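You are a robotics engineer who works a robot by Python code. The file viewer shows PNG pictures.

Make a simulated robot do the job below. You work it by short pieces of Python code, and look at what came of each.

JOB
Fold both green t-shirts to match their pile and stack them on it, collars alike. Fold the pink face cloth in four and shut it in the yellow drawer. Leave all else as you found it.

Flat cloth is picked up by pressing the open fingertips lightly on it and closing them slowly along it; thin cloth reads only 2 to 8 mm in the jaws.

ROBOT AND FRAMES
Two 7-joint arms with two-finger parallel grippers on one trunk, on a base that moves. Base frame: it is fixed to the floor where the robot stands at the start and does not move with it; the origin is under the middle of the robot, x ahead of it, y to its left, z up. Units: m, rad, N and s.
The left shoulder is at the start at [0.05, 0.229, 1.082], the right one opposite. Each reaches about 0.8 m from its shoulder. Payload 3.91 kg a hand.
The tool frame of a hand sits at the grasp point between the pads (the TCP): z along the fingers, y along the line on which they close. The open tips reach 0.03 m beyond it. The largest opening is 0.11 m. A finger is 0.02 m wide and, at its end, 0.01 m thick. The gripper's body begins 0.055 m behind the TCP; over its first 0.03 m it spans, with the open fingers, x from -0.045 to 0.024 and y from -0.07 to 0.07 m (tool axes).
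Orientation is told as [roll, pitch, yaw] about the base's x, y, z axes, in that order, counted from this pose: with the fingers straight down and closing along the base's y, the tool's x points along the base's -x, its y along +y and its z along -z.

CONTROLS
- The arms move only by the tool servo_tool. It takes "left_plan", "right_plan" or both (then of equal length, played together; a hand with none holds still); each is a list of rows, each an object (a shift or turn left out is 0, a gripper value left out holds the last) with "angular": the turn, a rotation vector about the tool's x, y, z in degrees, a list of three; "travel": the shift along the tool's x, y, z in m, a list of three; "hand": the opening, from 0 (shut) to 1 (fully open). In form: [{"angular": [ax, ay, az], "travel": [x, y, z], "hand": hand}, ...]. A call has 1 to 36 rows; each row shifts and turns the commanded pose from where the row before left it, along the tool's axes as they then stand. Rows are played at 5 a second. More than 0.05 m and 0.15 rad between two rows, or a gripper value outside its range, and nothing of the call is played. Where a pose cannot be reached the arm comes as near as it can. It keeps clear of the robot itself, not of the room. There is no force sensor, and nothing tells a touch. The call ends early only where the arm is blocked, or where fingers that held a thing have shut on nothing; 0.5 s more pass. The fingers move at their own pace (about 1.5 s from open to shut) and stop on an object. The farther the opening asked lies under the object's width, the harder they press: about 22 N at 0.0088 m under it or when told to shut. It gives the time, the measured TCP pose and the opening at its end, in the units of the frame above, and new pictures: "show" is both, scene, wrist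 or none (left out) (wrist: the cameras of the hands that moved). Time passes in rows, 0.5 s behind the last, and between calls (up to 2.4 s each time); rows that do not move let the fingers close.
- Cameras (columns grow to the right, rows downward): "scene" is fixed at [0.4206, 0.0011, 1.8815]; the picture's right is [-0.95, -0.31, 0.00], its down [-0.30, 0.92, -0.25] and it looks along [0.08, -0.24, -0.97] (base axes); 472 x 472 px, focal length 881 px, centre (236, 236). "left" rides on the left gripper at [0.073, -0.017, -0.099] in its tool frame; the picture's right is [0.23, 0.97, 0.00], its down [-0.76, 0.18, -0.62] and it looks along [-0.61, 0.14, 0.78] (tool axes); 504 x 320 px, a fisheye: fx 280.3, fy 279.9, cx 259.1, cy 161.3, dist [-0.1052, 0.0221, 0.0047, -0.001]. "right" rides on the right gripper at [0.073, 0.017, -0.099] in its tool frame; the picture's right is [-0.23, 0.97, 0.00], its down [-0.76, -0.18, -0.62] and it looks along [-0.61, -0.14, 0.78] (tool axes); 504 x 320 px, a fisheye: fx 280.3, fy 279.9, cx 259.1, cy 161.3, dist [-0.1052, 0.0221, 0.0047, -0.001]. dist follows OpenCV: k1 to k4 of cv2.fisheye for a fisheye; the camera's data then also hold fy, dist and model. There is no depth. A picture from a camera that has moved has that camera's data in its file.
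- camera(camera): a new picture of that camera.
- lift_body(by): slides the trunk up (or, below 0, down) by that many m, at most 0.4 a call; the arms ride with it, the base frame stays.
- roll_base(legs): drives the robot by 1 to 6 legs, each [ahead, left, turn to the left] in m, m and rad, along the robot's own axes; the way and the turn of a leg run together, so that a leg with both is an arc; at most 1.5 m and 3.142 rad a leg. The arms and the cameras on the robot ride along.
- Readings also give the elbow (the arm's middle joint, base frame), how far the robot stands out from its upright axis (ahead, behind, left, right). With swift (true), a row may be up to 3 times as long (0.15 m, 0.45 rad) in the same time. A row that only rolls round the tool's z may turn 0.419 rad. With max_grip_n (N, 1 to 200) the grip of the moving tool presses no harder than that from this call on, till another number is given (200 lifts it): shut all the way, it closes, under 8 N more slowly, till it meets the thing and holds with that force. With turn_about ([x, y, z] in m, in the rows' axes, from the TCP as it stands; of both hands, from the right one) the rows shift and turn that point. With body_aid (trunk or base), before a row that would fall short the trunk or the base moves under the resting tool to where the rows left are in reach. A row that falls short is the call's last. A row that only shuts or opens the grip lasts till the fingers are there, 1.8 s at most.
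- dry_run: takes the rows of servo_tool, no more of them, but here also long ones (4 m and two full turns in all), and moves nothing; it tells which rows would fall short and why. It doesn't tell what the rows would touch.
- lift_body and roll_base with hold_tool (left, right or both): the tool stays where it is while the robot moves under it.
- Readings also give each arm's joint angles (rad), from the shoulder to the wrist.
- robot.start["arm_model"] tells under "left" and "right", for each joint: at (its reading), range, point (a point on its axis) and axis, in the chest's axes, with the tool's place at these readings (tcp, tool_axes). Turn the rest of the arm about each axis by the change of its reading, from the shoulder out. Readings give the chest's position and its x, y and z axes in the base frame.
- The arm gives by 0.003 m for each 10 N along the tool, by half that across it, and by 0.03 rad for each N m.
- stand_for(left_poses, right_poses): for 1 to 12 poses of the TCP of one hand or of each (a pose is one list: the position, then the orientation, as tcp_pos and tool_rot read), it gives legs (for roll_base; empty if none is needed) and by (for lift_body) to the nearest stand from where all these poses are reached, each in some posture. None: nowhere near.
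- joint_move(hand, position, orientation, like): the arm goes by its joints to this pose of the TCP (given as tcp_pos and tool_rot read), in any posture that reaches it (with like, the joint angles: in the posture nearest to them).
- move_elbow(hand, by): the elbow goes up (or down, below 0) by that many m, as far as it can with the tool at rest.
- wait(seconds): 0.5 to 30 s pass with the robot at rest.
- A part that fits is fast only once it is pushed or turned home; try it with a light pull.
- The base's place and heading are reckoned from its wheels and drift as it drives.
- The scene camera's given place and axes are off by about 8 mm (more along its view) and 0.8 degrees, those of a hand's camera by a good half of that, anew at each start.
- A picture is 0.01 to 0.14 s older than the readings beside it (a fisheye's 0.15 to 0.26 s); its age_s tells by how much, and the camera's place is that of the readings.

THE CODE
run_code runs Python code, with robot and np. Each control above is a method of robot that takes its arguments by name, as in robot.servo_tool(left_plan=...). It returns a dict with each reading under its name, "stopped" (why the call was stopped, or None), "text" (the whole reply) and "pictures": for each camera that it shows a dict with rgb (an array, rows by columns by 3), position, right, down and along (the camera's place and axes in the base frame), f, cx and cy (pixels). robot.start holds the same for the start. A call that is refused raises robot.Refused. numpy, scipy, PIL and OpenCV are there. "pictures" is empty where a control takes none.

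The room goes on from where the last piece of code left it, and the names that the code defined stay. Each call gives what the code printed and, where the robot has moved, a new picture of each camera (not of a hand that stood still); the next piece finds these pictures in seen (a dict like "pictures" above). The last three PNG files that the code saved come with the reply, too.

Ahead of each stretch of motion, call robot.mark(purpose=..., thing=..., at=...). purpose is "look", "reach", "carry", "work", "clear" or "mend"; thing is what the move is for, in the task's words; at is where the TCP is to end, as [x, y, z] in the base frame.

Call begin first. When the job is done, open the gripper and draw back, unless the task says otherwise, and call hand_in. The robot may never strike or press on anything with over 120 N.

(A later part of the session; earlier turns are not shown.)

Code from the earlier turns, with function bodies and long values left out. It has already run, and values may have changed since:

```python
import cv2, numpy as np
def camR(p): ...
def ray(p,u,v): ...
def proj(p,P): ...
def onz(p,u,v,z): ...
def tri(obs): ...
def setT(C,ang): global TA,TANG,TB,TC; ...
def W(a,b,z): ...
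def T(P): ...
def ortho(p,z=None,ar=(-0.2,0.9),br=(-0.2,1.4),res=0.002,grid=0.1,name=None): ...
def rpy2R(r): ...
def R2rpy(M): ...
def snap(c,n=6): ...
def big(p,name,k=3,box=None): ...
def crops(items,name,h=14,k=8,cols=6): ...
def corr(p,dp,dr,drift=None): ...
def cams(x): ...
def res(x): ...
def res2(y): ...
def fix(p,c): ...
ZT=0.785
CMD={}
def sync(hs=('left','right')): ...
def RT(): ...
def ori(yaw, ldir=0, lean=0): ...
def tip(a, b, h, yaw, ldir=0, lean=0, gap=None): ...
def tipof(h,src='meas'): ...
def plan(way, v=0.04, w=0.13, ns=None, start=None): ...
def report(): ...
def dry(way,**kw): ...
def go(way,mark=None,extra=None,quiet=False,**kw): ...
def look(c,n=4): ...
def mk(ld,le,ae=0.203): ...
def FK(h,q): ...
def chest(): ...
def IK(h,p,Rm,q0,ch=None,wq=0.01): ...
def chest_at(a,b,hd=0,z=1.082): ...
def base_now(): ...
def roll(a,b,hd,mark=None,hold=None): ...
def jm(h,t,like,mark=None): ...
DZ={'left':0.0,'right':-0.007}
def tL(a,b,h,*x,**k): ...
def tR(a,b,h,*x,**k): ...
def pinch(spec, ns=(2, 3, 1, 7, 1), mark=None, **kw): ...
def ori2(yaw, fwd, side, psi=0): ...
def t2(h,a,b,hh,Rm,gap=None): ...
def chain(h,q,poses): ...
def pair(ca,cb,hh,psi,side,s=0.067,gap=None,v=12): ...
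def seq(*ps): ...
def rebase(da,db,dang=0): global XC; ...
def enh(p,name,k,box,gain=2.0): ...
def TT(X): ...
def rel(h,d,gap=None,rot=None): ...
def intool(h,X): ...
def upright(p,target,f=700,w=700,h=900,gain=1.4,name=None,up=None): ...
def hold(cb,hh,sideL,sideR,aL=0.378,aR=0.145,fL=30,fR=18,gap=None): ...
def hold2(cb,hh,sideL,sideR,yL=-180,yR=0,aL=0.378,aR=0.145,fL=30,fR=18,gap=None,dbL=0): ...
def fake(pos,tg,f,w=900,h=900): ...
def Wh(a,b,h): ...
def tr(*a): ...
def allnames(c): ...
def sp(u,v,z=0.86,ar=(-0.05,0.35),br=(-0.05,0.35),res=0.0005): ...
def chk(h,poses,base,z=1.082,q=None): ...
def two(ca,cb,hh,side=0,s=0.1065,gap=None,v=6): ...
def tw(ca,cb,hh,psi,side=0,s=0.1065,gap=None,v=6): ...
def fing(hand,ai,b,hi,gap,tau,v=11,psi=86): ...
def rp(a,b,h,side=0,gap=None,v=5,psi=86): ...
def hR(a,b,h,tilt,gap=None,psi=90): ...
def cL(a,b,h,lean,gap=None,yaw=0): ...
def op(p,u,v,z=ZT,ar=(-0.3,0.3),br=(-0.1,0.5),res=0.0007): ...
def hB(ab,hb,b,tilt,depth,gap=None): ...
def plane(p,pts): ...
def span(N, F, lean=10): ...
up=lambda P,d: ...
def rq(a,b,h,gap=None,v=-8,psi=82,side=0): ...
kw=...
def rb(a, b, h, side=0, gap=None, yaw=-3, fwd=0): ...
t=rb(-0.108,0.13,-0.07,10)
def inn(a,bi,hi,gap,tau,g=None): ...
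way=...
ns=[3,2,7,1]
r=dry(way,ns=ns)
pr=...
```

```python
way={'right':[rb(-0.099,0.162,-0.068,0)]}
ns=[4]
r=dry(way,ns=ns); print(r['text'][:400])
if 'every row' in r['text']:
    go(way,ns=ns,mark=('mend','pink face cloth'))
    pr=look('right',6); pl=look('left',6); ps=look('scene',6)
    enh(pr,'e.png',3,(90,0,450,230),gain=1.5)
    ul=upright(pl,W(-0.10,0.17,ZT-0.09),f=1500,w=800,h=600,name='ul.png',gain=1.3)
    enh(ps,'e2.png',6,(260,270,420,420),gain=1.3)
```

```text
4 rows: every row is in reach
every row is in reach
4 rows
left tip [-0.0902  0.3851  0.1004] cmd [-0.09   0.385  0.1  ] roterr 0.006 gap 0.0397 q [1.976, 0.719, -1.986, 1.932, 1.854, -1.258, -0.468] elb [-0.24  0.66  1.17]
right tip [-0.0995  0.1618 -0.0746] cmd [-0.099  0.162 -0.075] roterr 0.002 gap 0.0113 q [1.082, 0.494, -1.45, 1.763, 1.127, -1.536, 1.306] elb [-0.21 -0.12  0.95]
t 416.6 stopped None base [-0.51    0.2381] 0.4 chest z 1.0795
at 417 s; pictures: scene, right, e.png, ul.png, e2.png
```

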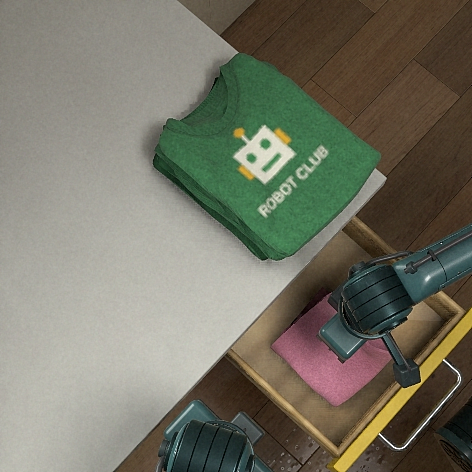

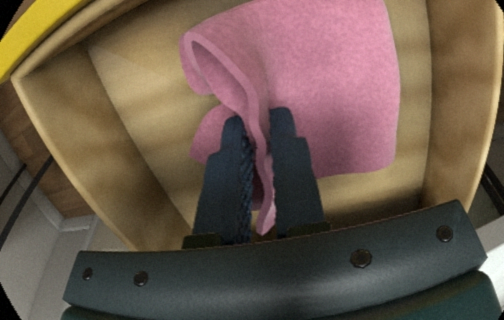

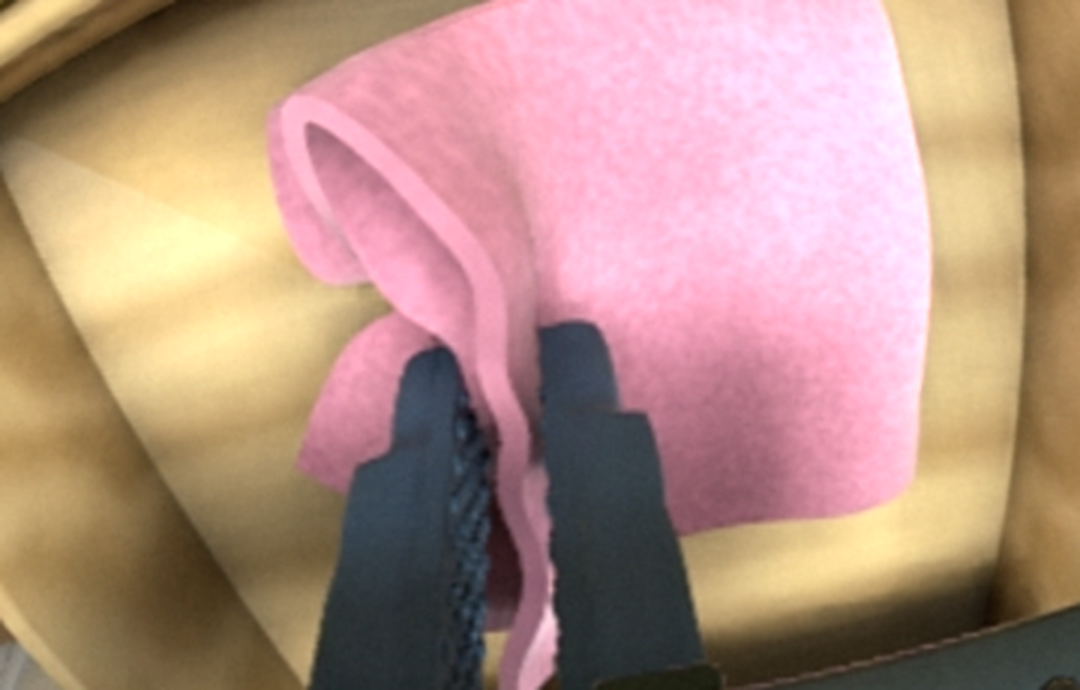

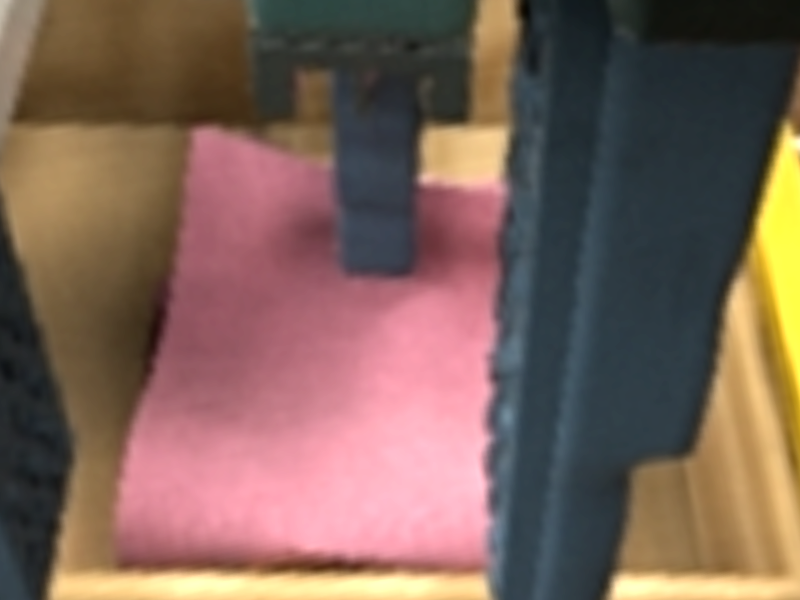

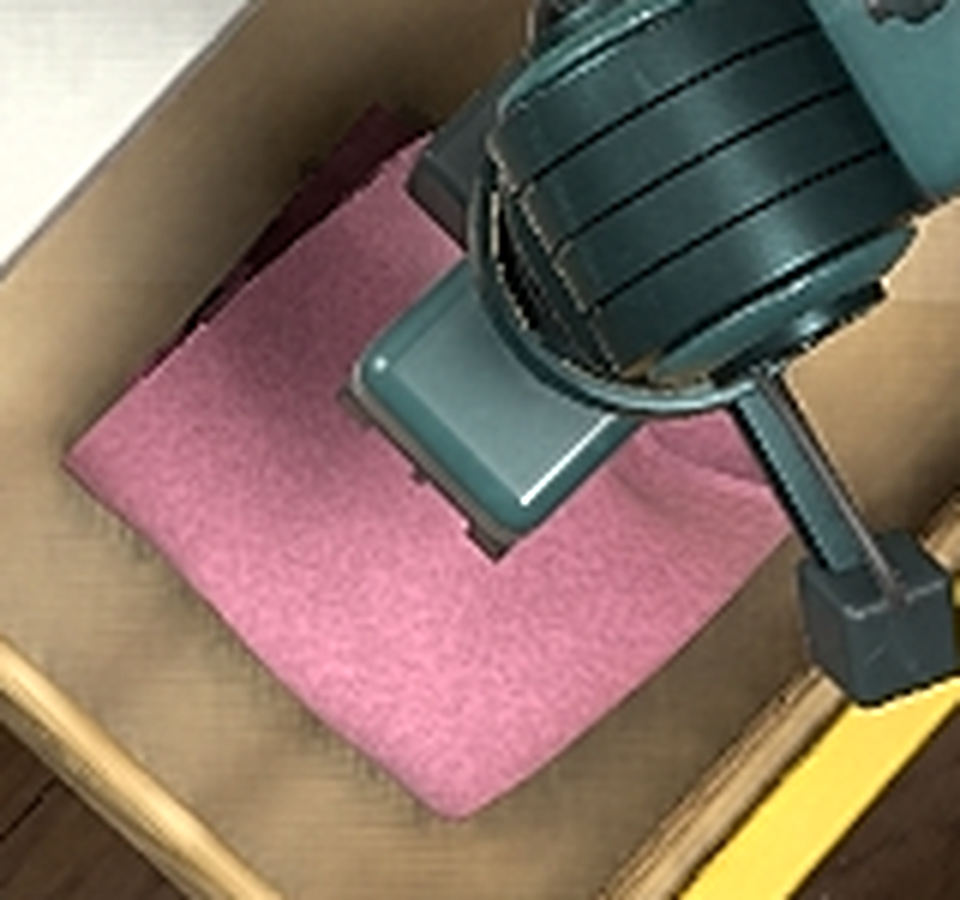

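```python
way={'right':[rb(-0.099,0.158,-0.080,0),rb(-0.099,0.137,-0.078,0,gap=0.048),rb(-0.102,0.130,-0.045,0,gap=0.045),rb(-0.098,0.122,-0.04,0,gap=0.034,yaw=45),rq(-0.088,0.116,-0.05,gap=0.028)]}
ns=[2,4,3,4,4]
r=dry(way,ns=ns); print(r['text'][:400])
if 'every row' in r['text']:
    go(way,ns=ns,mark=('mend','pink face cloth'))
    pr=look('right',8); ps=look('scene',6)
    kw=dict(z=ZT-0.112,ar=(-0.22,0.03),br=(0.03,0.3),res=0.0003)
    o=ortho(pr,grid=0.02,name='or.png',**kw)
    ur=upright(pr,W(-0.105,0.135,ZT-0.108),f=900,w=1100,h=700,name='ur.png',gain=1.6)
```

```text
22 rows: every row is in reach
every row is in reach
22 rows
left tip [-0.0902  0.3851  0.1003] cmd [-0.09   0.385  0.1  ] roterr 0.006 gap 0.0397 q [1.976, 0.719, -1.986, 1.932, 1.854, -1.258, -0.468] elb [-0.24  0.66  1.17]
right tip [-0.0885  0.1153 -0.0565] cmd [-0.088  0.116 -0.057] roterr 0.003 gap 0.0278 q [1.276, 0.536, -1.627, 1.752, 1.255, -1.552, -0.176] elb [-0.2  -0.13  1.  ]
t 421.5 stopped None base [-0.51    0.2381] 0.4 chest z 1.0798
at 422 s; pictures: scene, right, or.png, ur.png
```

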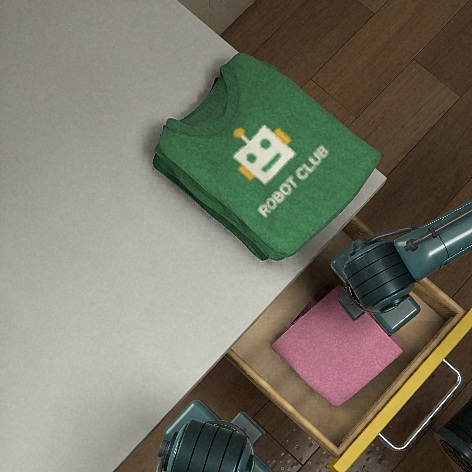

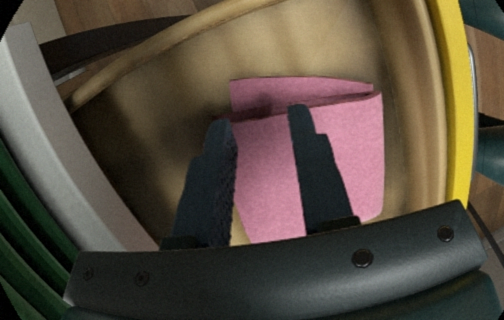

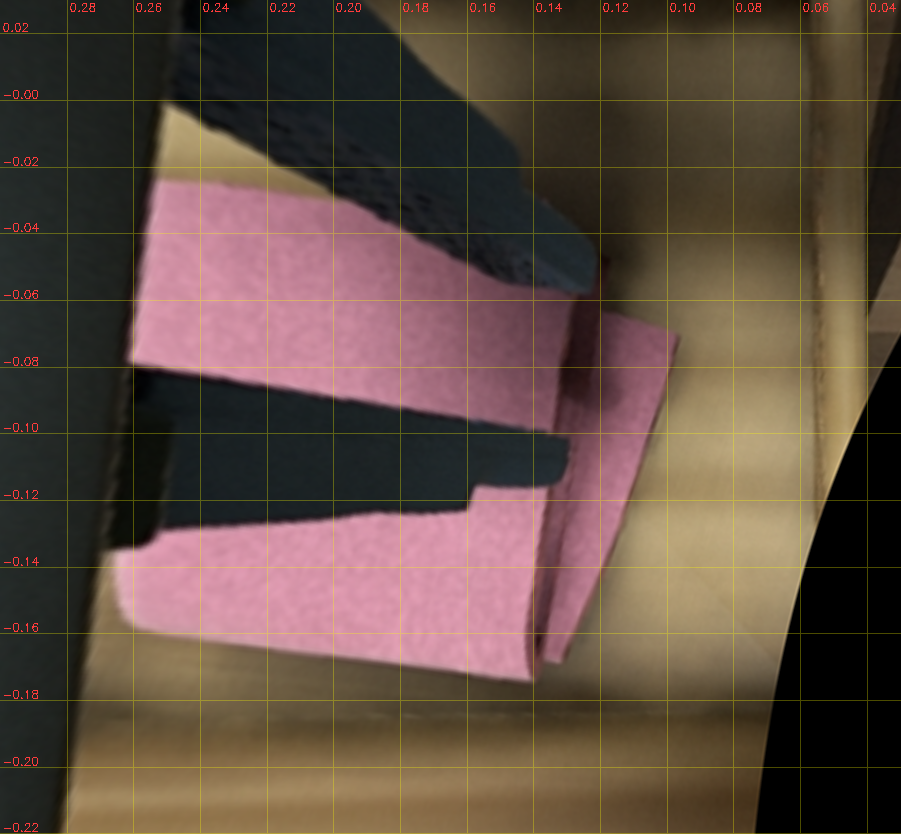

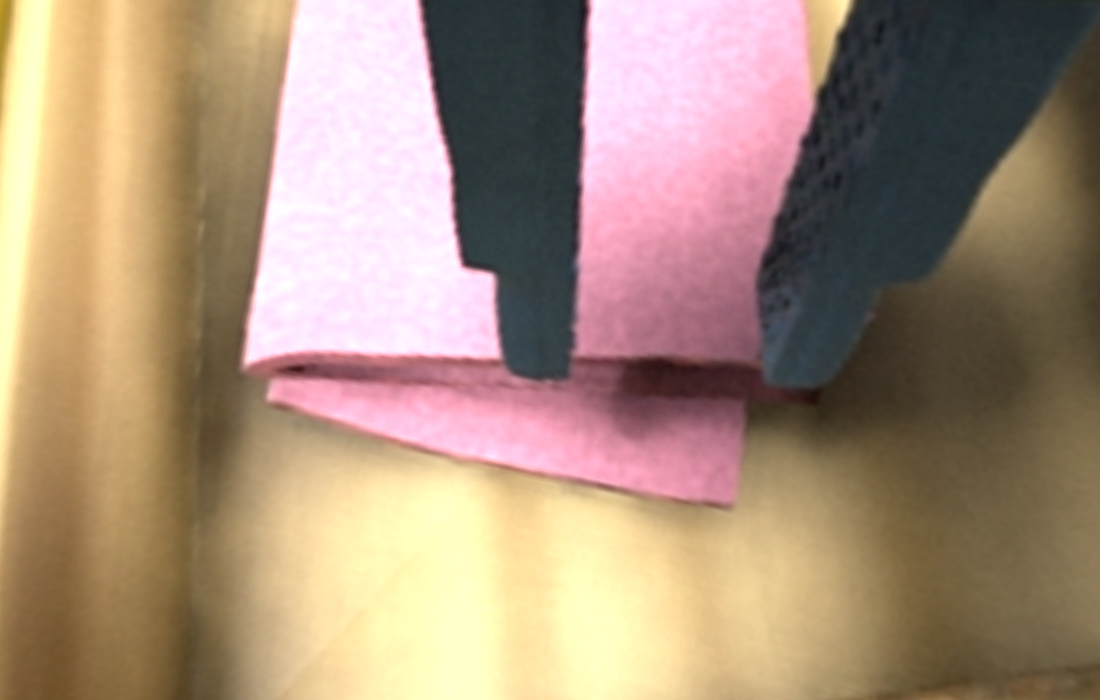

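```python
for u,v in [(272,345),(335,405),(402,351),(336,287)]: print(TT(onz(ps,u,v,ZT-0.098)))
N=(-0.128,0.226,-0.1012);F=(-0.048,0.222,-0.1012)
t=span(N,F,15)
for y in (-0.07,0.07):
    for x in (-0.045,0.024): print((x,y),TT(t[0]+t[1]@np.array([x,y,-0.055])))
def rd(a,b,h,side,psi,gap=None): return t2('right',a,b,h,ori2(0,2,side,psi),gap)
way={'left':[span((-0.128,0.28,0.02),(-0.048,0.276,0.02),12),span(up(N,0.03),up(F,0.03),15),span(N,F,15)],
     'right':[rd(-0.087,0.107,-0.065,-2,80,gap=0.008),rd(-0.086,0.105,-0.088,-4,80,gap=0.0),rd(-0.086,0.105,-0.1083,-4,80)]}
ns=[5,4,4]
drag={'right':[rd(-0.071,0.113,-0.1072,-12,84),rd(-0.055,0.124,-0.1060,-20,88)]}
both={'left':way['left']+[way['left'][-1]]*2,'right':way['right']+drag['right']}
r=dry(both,ns=ns+[4,4]); print(r['text'][:400])
for t in (way['right'][-1],drag['right'][-1]):
    print([TT(t[0]+t[1]@np.array([x,y,-0.055])) for y in (-0.07,0.07) for x in (-0.024,0.024)])
```

```text
[-0.031  0.25  -0.098]
[-0.146  0.253 -0.098]
[-0.165  0.138 -0.098]
[-0.042  0.132 -0.098]
(-0.045, -0.07) [-0.159  0.206 -0.007]
(0.024, -0.07) [-0.156  0.273 -0.025]
(-0.045, 0.07) [-0.019  0.199 -0.007]
(0.024, 0.07) [-0.016  0.266 -0.025]
21 rows: every row is in reach
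every row is in reach
[array([-0.019,  0.115, -0.025]), array([-0.028,  0.067, -0.027]), array([-0.157,  0.139, -0.035]), array([-0.165,  0.092, -0.036])]
[array([-0.018,  0.144, -0.008]), array([-0.019,  0.096, -0.01 ]), array([-0.149,  0.148, -0.056]), array([-0.15 ,  0.1  , -0.058])]
at 422 s; pictures: scene
```

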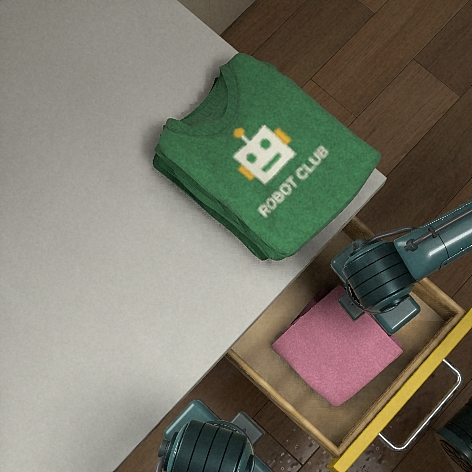

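```python
N=(-0.125,0.230,-0.1012);F=(-0.048,0.223,-0.1012)
way['left']=[span((-0.125,0.28,0.02),(-0.048,0.273,0.02),12),span(up(N,0.03),up(F,0.03),15),span(N,F,15)]
r=dry(way,ns=ns); print(r['text'][:200])
if 'every row' in r['text']:
    go(way,ns=ns,mark=('mend','pink face cloth'))
    pr=look('right',6); pl=look('left',6)
    enh(pr,'e.png',3,(90,0,450,230),gain=1.6)
    enh(pl,'e2.png',3,(70,0,430,230),gain=1.5)
```

```text
13 rows: every row is in reach
every row is in reach
13 rows
left tip [-0.0857  0.2263 -0.0992] cmd [-0.0865  0.2265 -0.1012] roterr 0.002 gap 0.0675 q [1.504, 0.257, -2.066, 1.564, 1.614, -0.817, -0.393] elb [-0.16  0.53  1.05]
right tip [-0.087   0.1045 -0.1147] cmd [-0.086   0.105  -0.1153] roterr 0.004 gap 0.0 q [1.138, 0.66, -1.632, 1.787, 1.096, -1.29, -0.19] elb [-0.23 -0.16  0.97]
t 424.5 stopped None base [-0.51    0.2381] 0.4 chest z 1.0763
at 424 s; pictures: scene, right, left, e.png, e2.png
```

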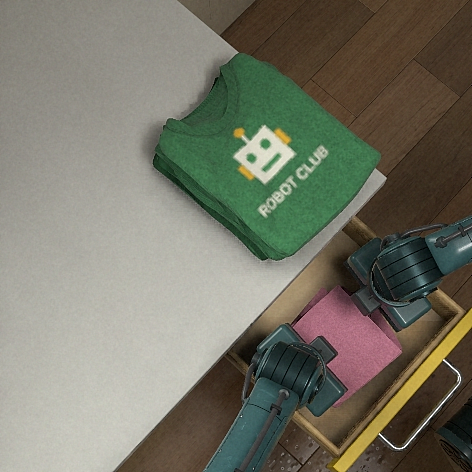

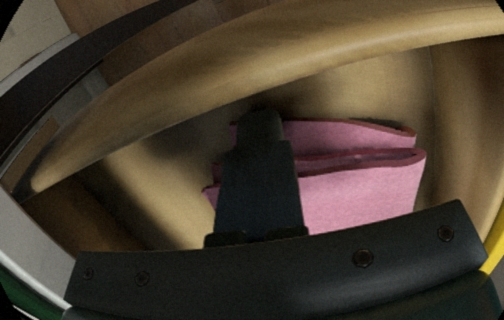

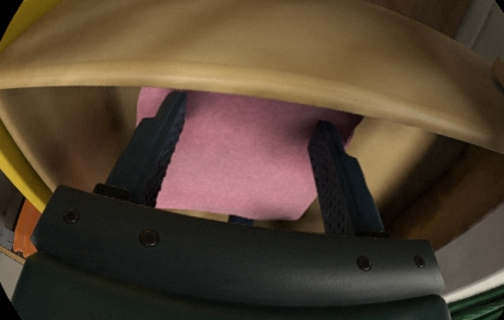

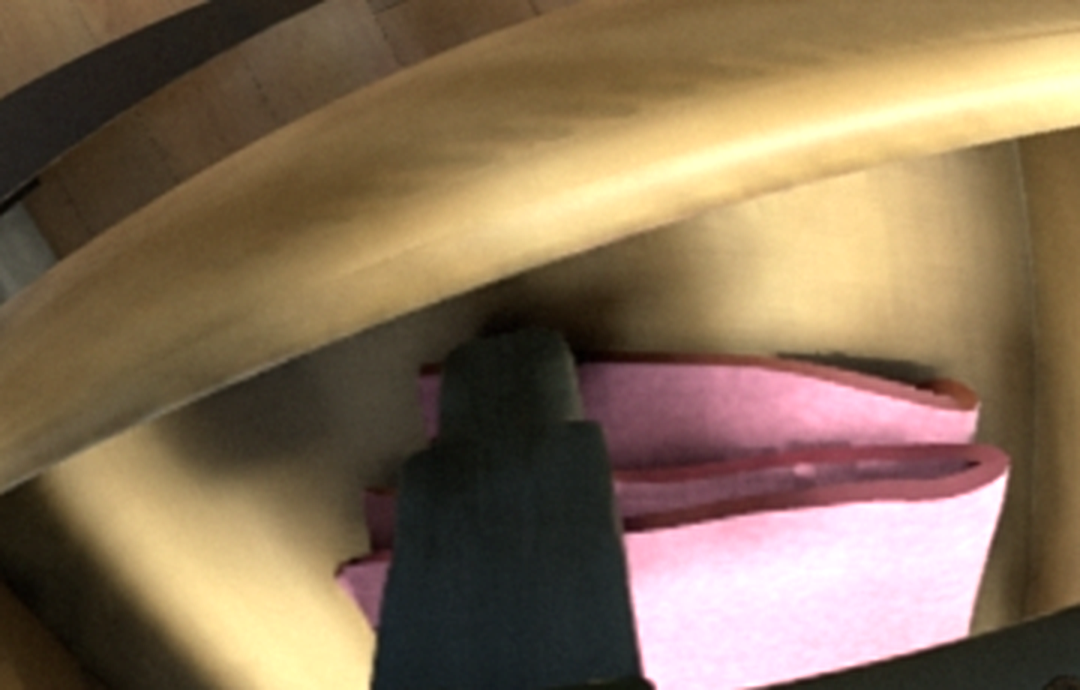

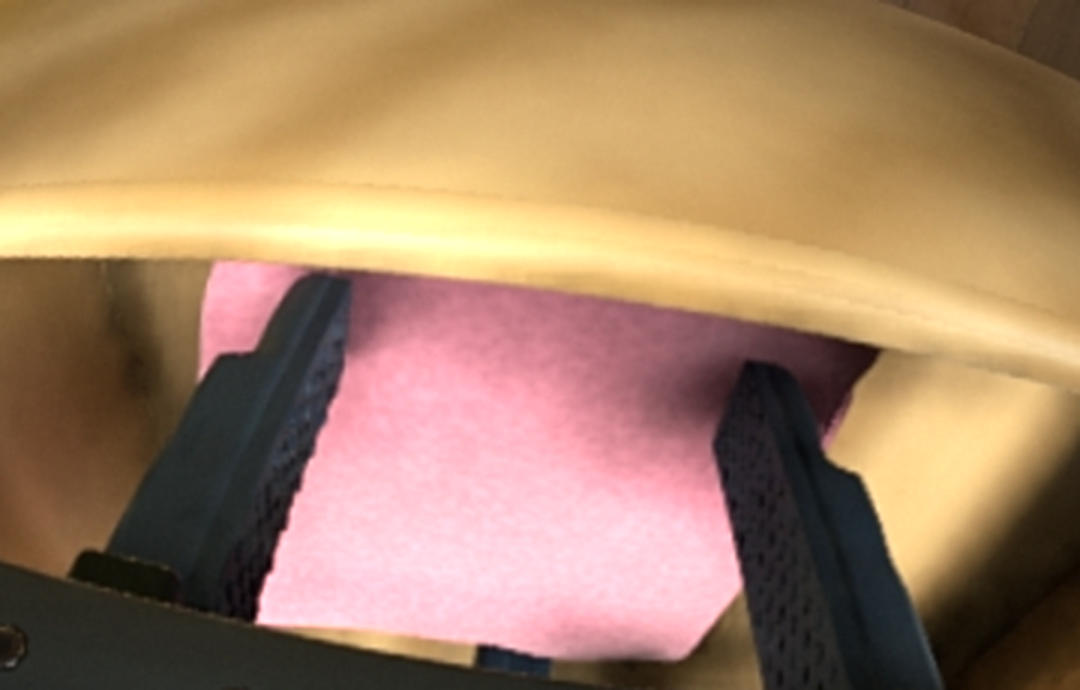

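```python
way={'right':[rd(-0.086,0.105,-0.1098,-4,80),rd(-0.071,0.113,-0.1088,-12,84),rd(-0.054,0.125,-0.1078,-20,88)]}
ns=[1,5,5]
r=dry(way,ns=ns); print(r['text'][:200])
if 'every row' in r['text']:
    go(way,ns=ns,mark=('mend','pink face cloth'))
    pr=look('right',6); pl=look('left',6); ps=look('scene',6)
    enh(pr,'e.png',3,(90,0,450,260),gain=1.6)
    enh(pl,'e2.png',3,(70,0,430,230),gain=1.5)
    enh(ps,'e3.png',6,(260,260,420,420),gain=1.3)
```

```text
11 rows: every row is in reach
every row is in reach
11 rows
left tip [-0.0857  0.2262 -0.0991] cmd [-0.0865  0.2265 -0.1012] roterr 0.002 gap 0.0675 q [1.497, 0.253, -2.068, 1.557, 1.611, -0.812, -0.394] elb [-0.16  0.53  1.05]
right tip [-0.0549  0.1246 -0.1137] cmd [-0.054   0.125  -0.1148] roterr 0.003 gap 0.0 q [1.129, 0.623, -1.702, 1.836, 0.752, -1.208, -0.129] elb [-0.22 -0.15  0.96]
t 427.1 stopped None base [-0.51    0.2381] 0.4 chest z 1.0794
at 427 s; pictures: scene, right, e.png, e2.png, e3.png
```

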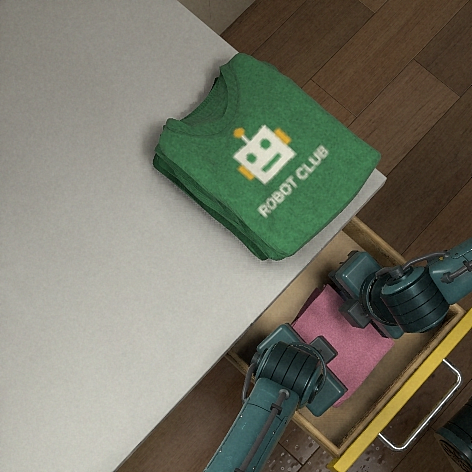

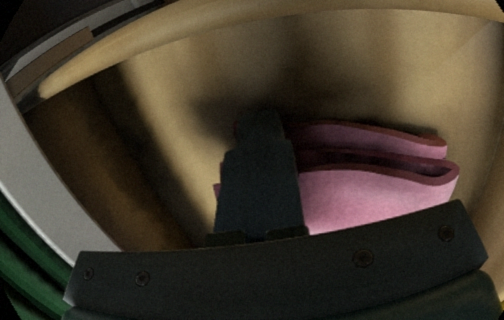

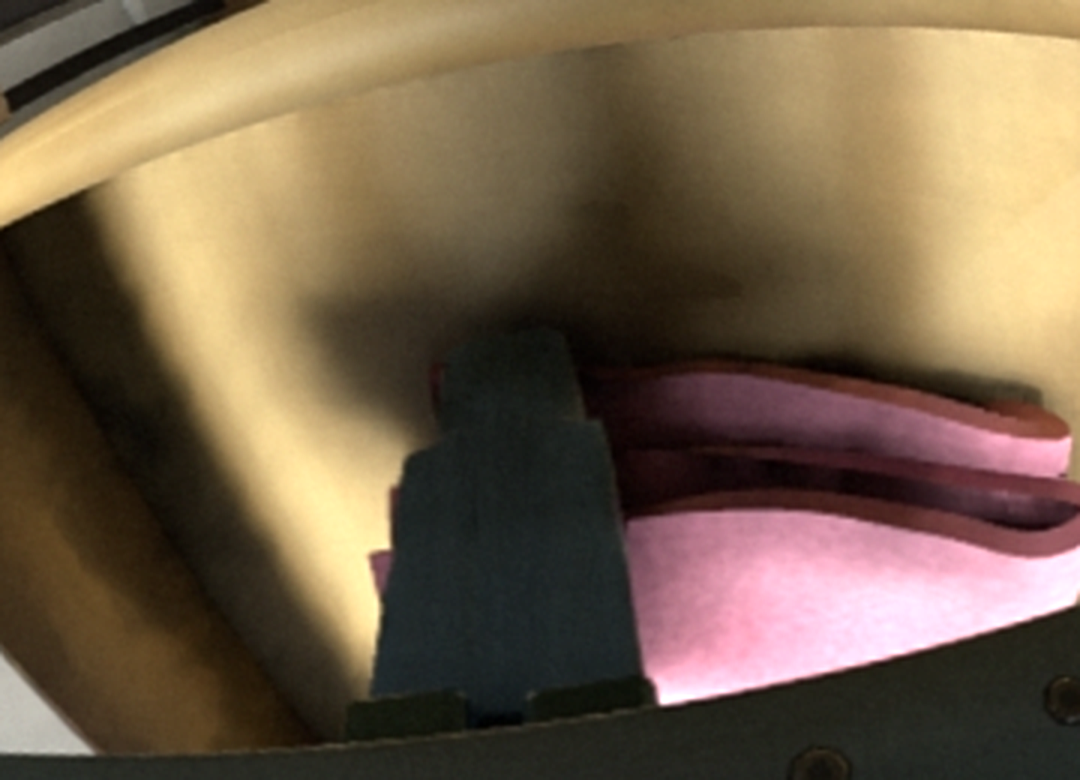

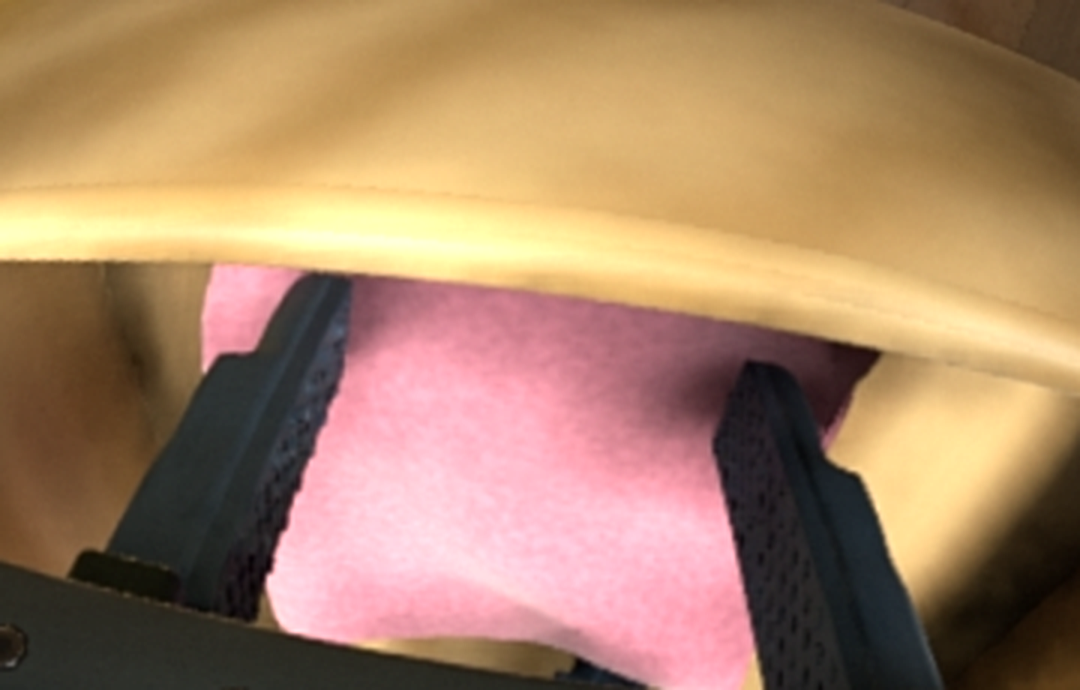

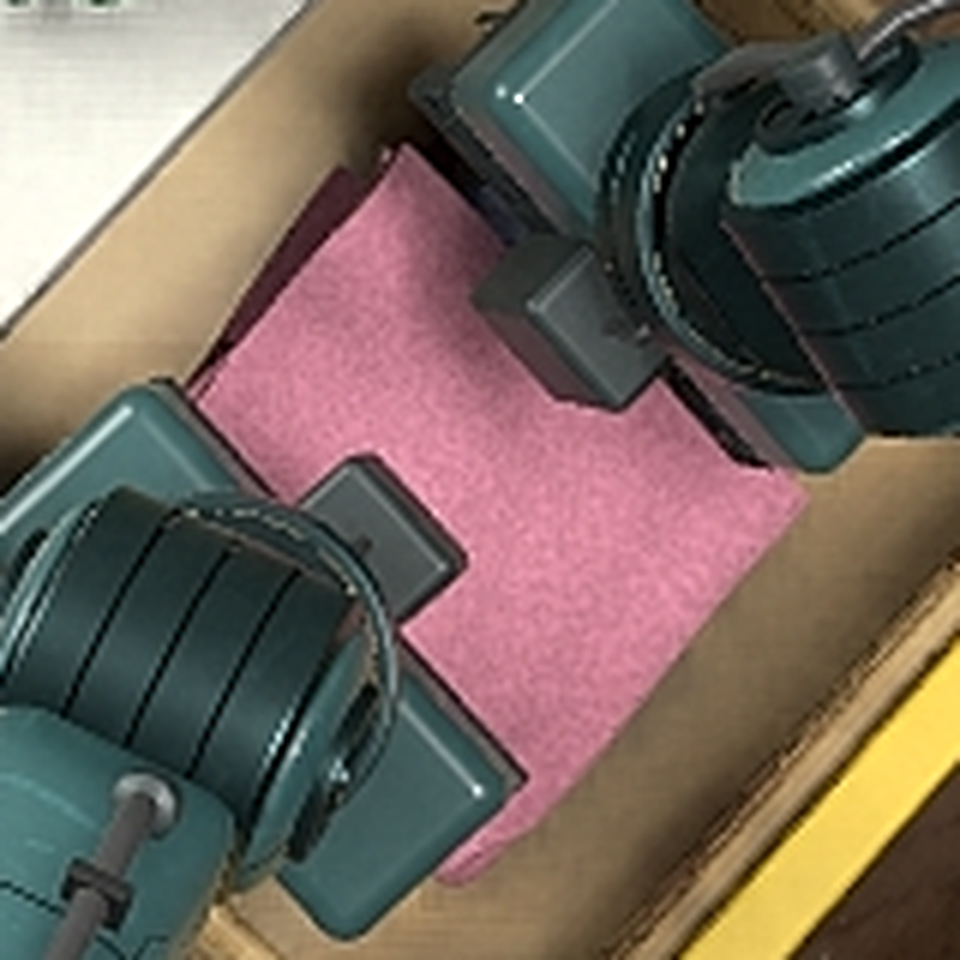

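```python
import inspect
print(CMD)
p=look('scene',10)
ortho(p,z=ZT-0.10,ar=(-0.26,0.05),br=(0.0,0.36),res=0.0004,grid=0.02,name='o.png')
```

```text
{'left': [array([ 0.3953, -0.1604,  0.7128]), array([[ 0.4857,  0.8644, -0.1302],
       [ 0.8349, -0.5029, -0.2237],
       [-0.2588, -0.    , -0.9659]]), 0.611977519275553], 'right': [array([ 0.3683, -0.2691,  0.6984]), array([[-0.443 , -0.8373,  0.3204],
       [-0.8959,  0.4266, -0.1241],
       [-0.0328, -0.342 , -0.9391]]), 0.0]}
at 427 s; pictures: o.png
```

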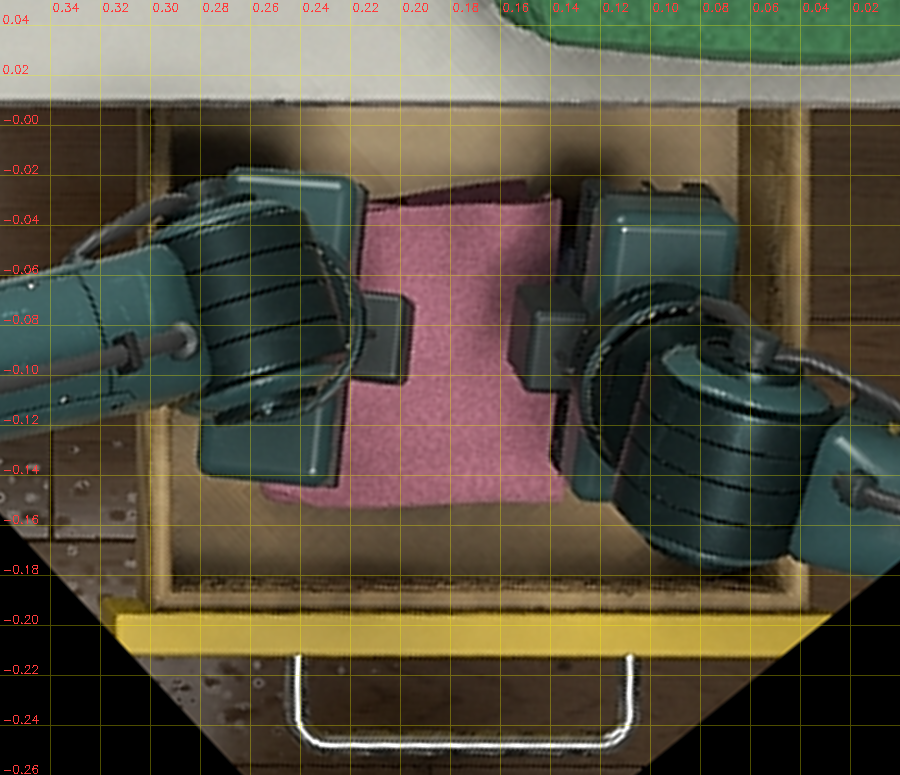

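```python
report()
pr=look('right',6);pl=look('left',6)
enh(pr,'r.png',2);enh(pl,'l.png',2)
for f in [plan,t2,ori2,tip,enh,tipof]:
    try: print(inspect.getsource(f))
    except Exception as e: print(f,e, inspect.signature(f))
```

```text
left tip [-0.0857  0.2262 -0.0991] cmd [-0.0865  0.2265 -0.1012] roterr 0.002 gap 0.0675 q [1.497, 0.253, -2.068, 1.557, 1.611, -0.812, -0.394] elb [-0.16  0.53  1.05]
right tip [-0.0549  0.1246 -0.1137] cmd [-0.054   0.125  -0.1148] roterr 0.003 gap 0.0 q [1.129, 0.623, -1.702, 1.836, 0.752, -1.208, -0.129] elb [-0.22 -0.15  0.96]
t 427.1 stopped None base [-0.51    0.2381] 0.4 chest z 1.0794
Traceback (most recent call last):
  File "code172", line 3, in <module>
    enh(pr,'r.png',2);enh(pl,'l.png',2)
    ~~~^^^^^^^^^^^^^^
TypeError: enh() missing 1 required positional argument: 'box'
at 427 s; pictures: none, as the robot has not moved
```

```python
enh(pr,'r.png',2,(0,0,504,320));enh(pl,'l.png',2,(0,0,504,320))
```

```text
at 427 s; pictures: r.png, l.png
```

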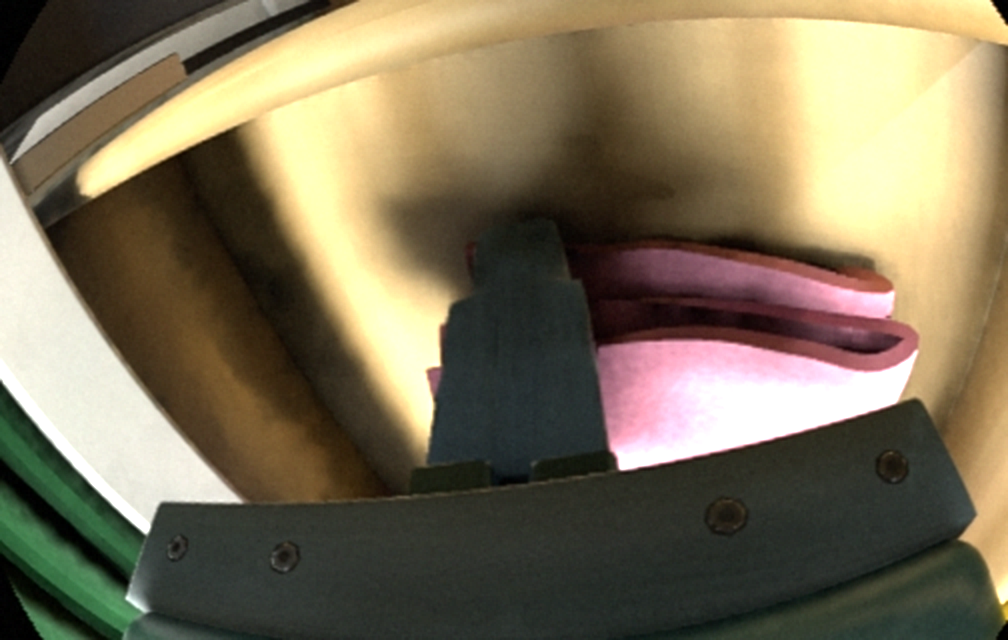

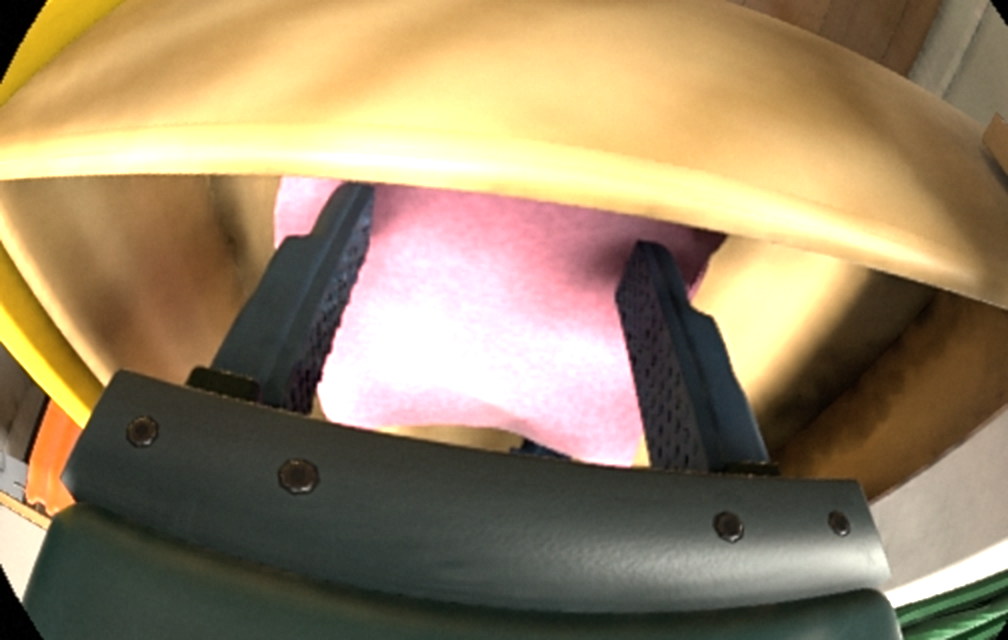

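```python
way={'right':[rd(-0.055,0.1225,-0.098,-20,88),rd(-0.066,0.112,-0.070,-20,88),rd(-0.11,0.10,-0.02,-16,89),rd(-0.15,0.105,0.008,-10,90)]}
r=dry(way,ns=[2,2,2,2])
if 'every row' in r['text']:
    go(way,ns=[2,2,2,2],mark=('clear','pink face cloth'))
p=look('scene',10)
ortho(p,z=ZT-0.10,ar=(-0.22,0.03),br=(0.03,0.32),res=0.0003,grid=0.02,name='o.png')
pl=look('left',6);enh(pl,'l.png',2,(0,0,504,320),1.3)
pr=look('right',6);enh(pr,'r.png',2,(0,0,504,320),1.3)
```

```text
8 rows: every row is in reach
8 rows
left tip [-0.0855  0.2262 -0.0991] cmd [-0.0865  0.2265 -0.1012] roterr 0.002 gap 0.0675 q [1.496, 0.253, -2.068, 1.555, 1.611, -0.812, -0.396] elb [-0.16  0.53  1.05]
right tip [-0.1503  0.1045  0.0019] cmd [-0.15   0.105  0.001] roterr 0.006 gap 0.0 q [1.307, 0.806, -1.58, 2.26, 1.134, -1.485, -0.099] elb [-0.24 -0.2   1.02]
t 429.2 stopped None base [-0.51    0.2381] 0.4 chest z 1.0798
at 429 s; pictures: scene, right, o.png, l.png, r.png
```

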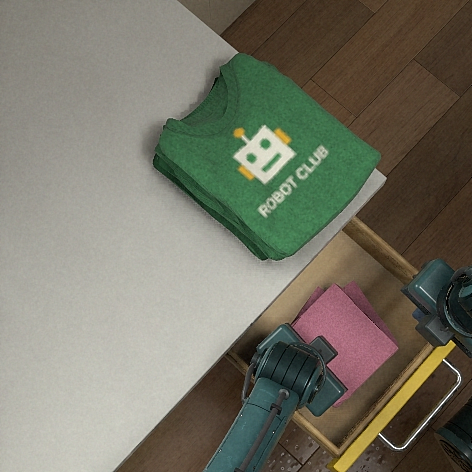

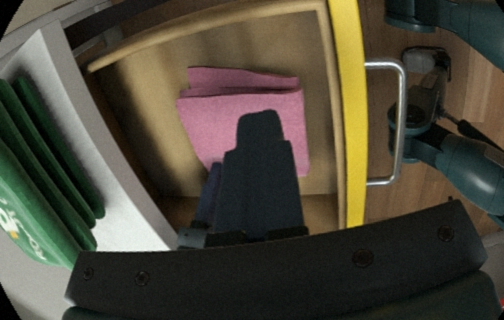

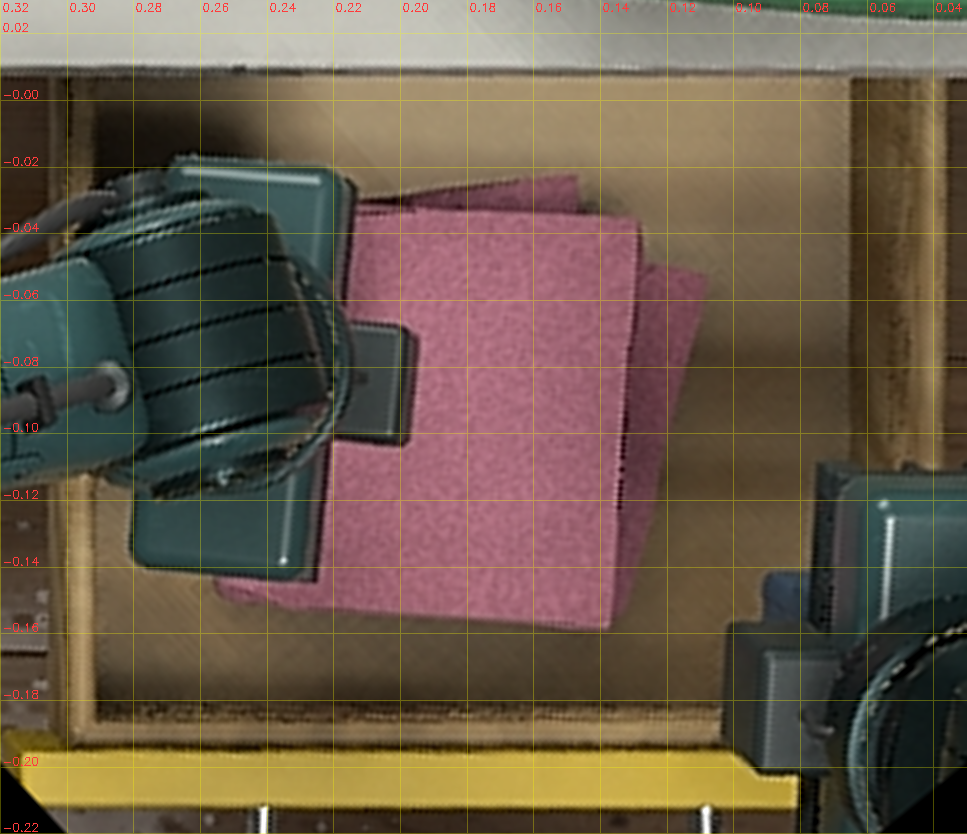

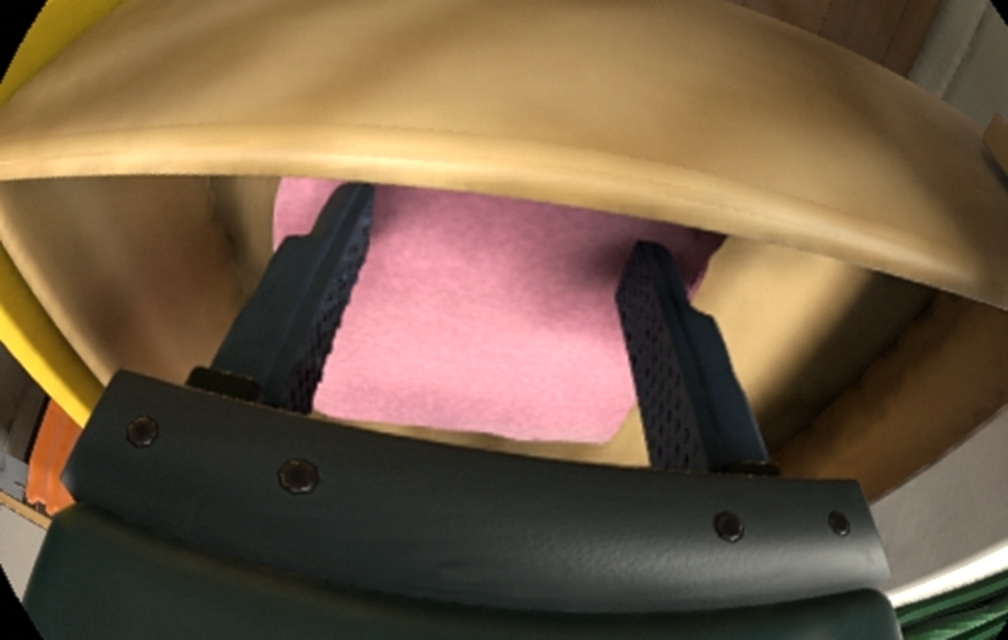

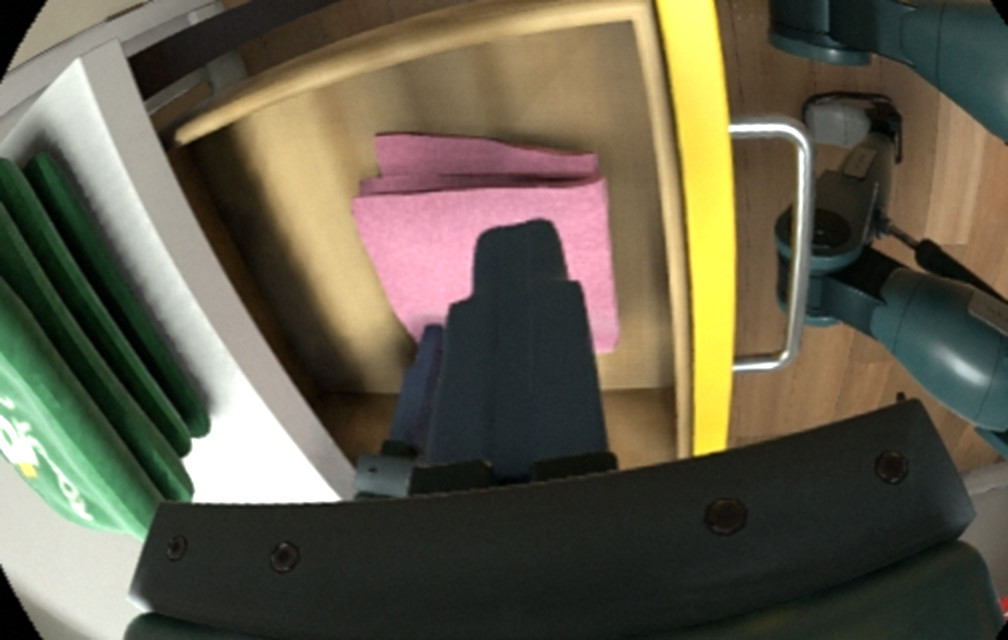

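```python
pr=look('right',10)
ortho(pr,z=ZT-0.112,ar=(-0.19,0.0),br=(0.06,0.24),res=0.0002,grid=0.01,name='o1.png')
enh(pr,'r.png',6,(160,50,330,130),1.4)
print(DZ)
```

```text
{'left': 0.0, 'right': -0.007}
at 429 s; pictures: o1.png, r.png
```

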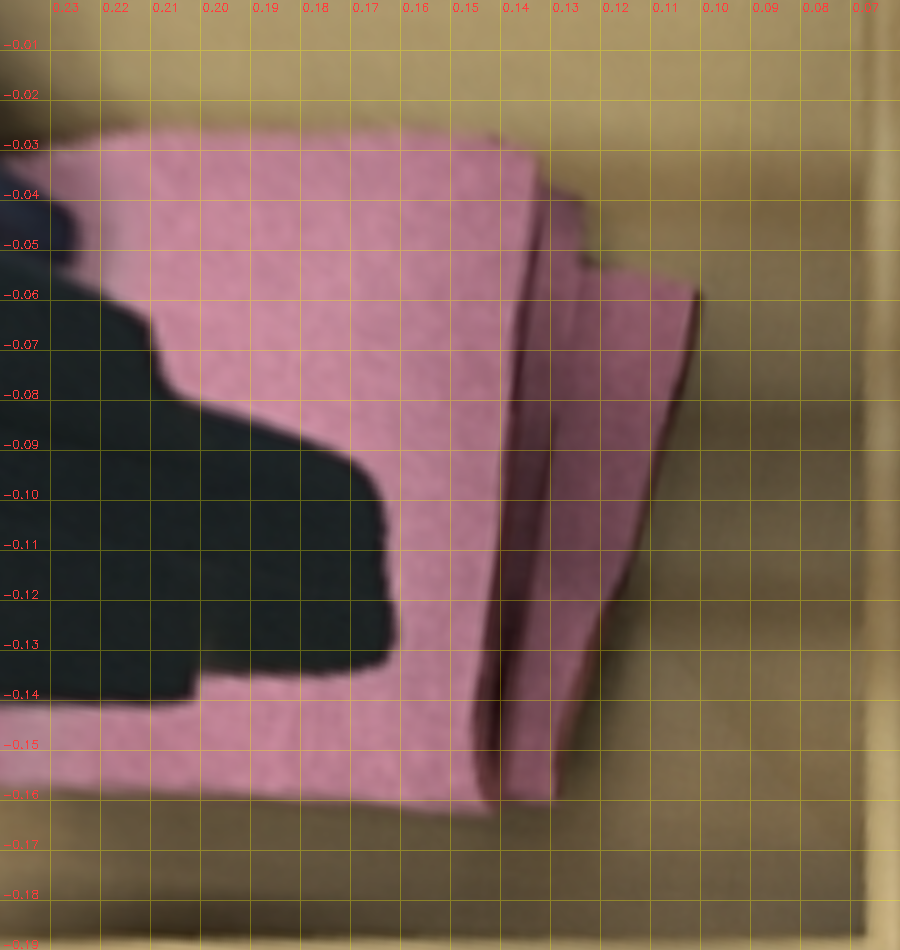

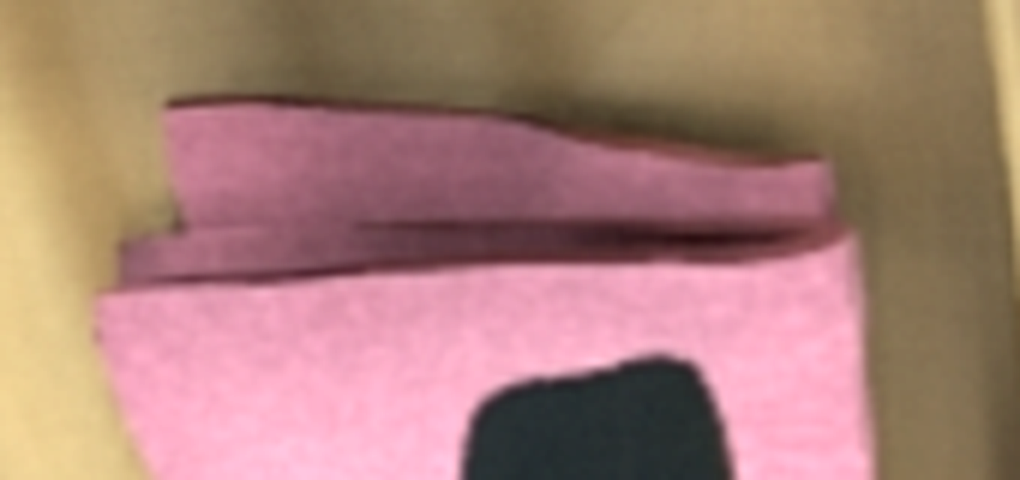

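```python
w1={'right':[rd(-0.088,0.108,-0.058,-20,88),rd(-0.060,0.111,-0.097,-22,88),rd(-0.057,0.112,-0.1075,-22,88),rd(-0.057,0.112,-0.1075,-22,88),rd(-0.025,0.128,-0.1063,-30,88),rd(-0.025,0.128,-0.1063,-30,88)]}
for P in w1['right']:
    cam=P[0]+P[1]@np.array([0.073,0.017,-0.099]);far=[TT(P[0]+P[1]@np.array([0,s*0.06,-0.055])) for s in (1,-1)]
    print(TT(cam),far)
ns=[3,2,2,1,8,1]
r=dry(w1,ns=ns)
if 'every row' in r['text']:
    go(w1,ns=ns,mark=('mend','pink face cloth'))
p=look('scene',10)
ortho(p,z=ZT-0.10,ar=(-0.22,0.03),br=(0.03,0.32),res=0.0003,grid=0.02,name='o.png')
pl=look('left',6);enh(pl,'l.png',2,(0,0,504,320),1.3)
pr=look('right',6);enh(pr,'r.png',2,(0,0,504,320),1.6)
```

```text
[-0.15   0.033  0.048] [array([-0.173,  0.108, -0.006]), array([-0.061,  0.104,  0.035])]
[-0.126  0.036  0.007] [array([-0.148,  0.111, -0.048]), array([-0.036,  0.107, -0.003])]
[-0.123  0.037 -0.004] [array([-0.145,  0.112, -0.058]), array([-0.033,  0.108, -0.013])]
[-0.123  0.037 -0.004] [array([-0.145,  0.112, -0.058]), array([-0.033,  0.108, -0.013])]
[-0.106  0.053 -0.012] [array([-0.119,  0.128, -0.07 ]), array([-0.016,  0.125, -0.01 ])]
[-0.106  0.053 -0.012] [array([-0.119,  0.128, -0.07 ]), array([-0.016,  0.125, -0.01 ])]
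17 rows: every row is in reach
17 rows
left tip [-0.0857  0.2264 -0.099 ] cmd [-0.0865  0.2265 -0.1012] roterr 0.003 gap 0.0675 q [1.497, 0.255, -2.068, 1.559, 1.609, -0.81, -0.394] elb [-0.16  0.53  1.05]
right tip [-0.0259  0.1278 -0.1118] cmd [-0.025   0.128  -0.1133] roterr 0.003 gap 0.0 q [1.101, 0.604, -1.717, 1.819, 0.529, -1.182, -0.042] elb [-0.22 -0.15  0.96]
t 432.7 stopped None base [-0.51   0.238] 0.4 chest z 1.0798
at 433 s; pictures: scene, right, o.png, l.png, r.png
```

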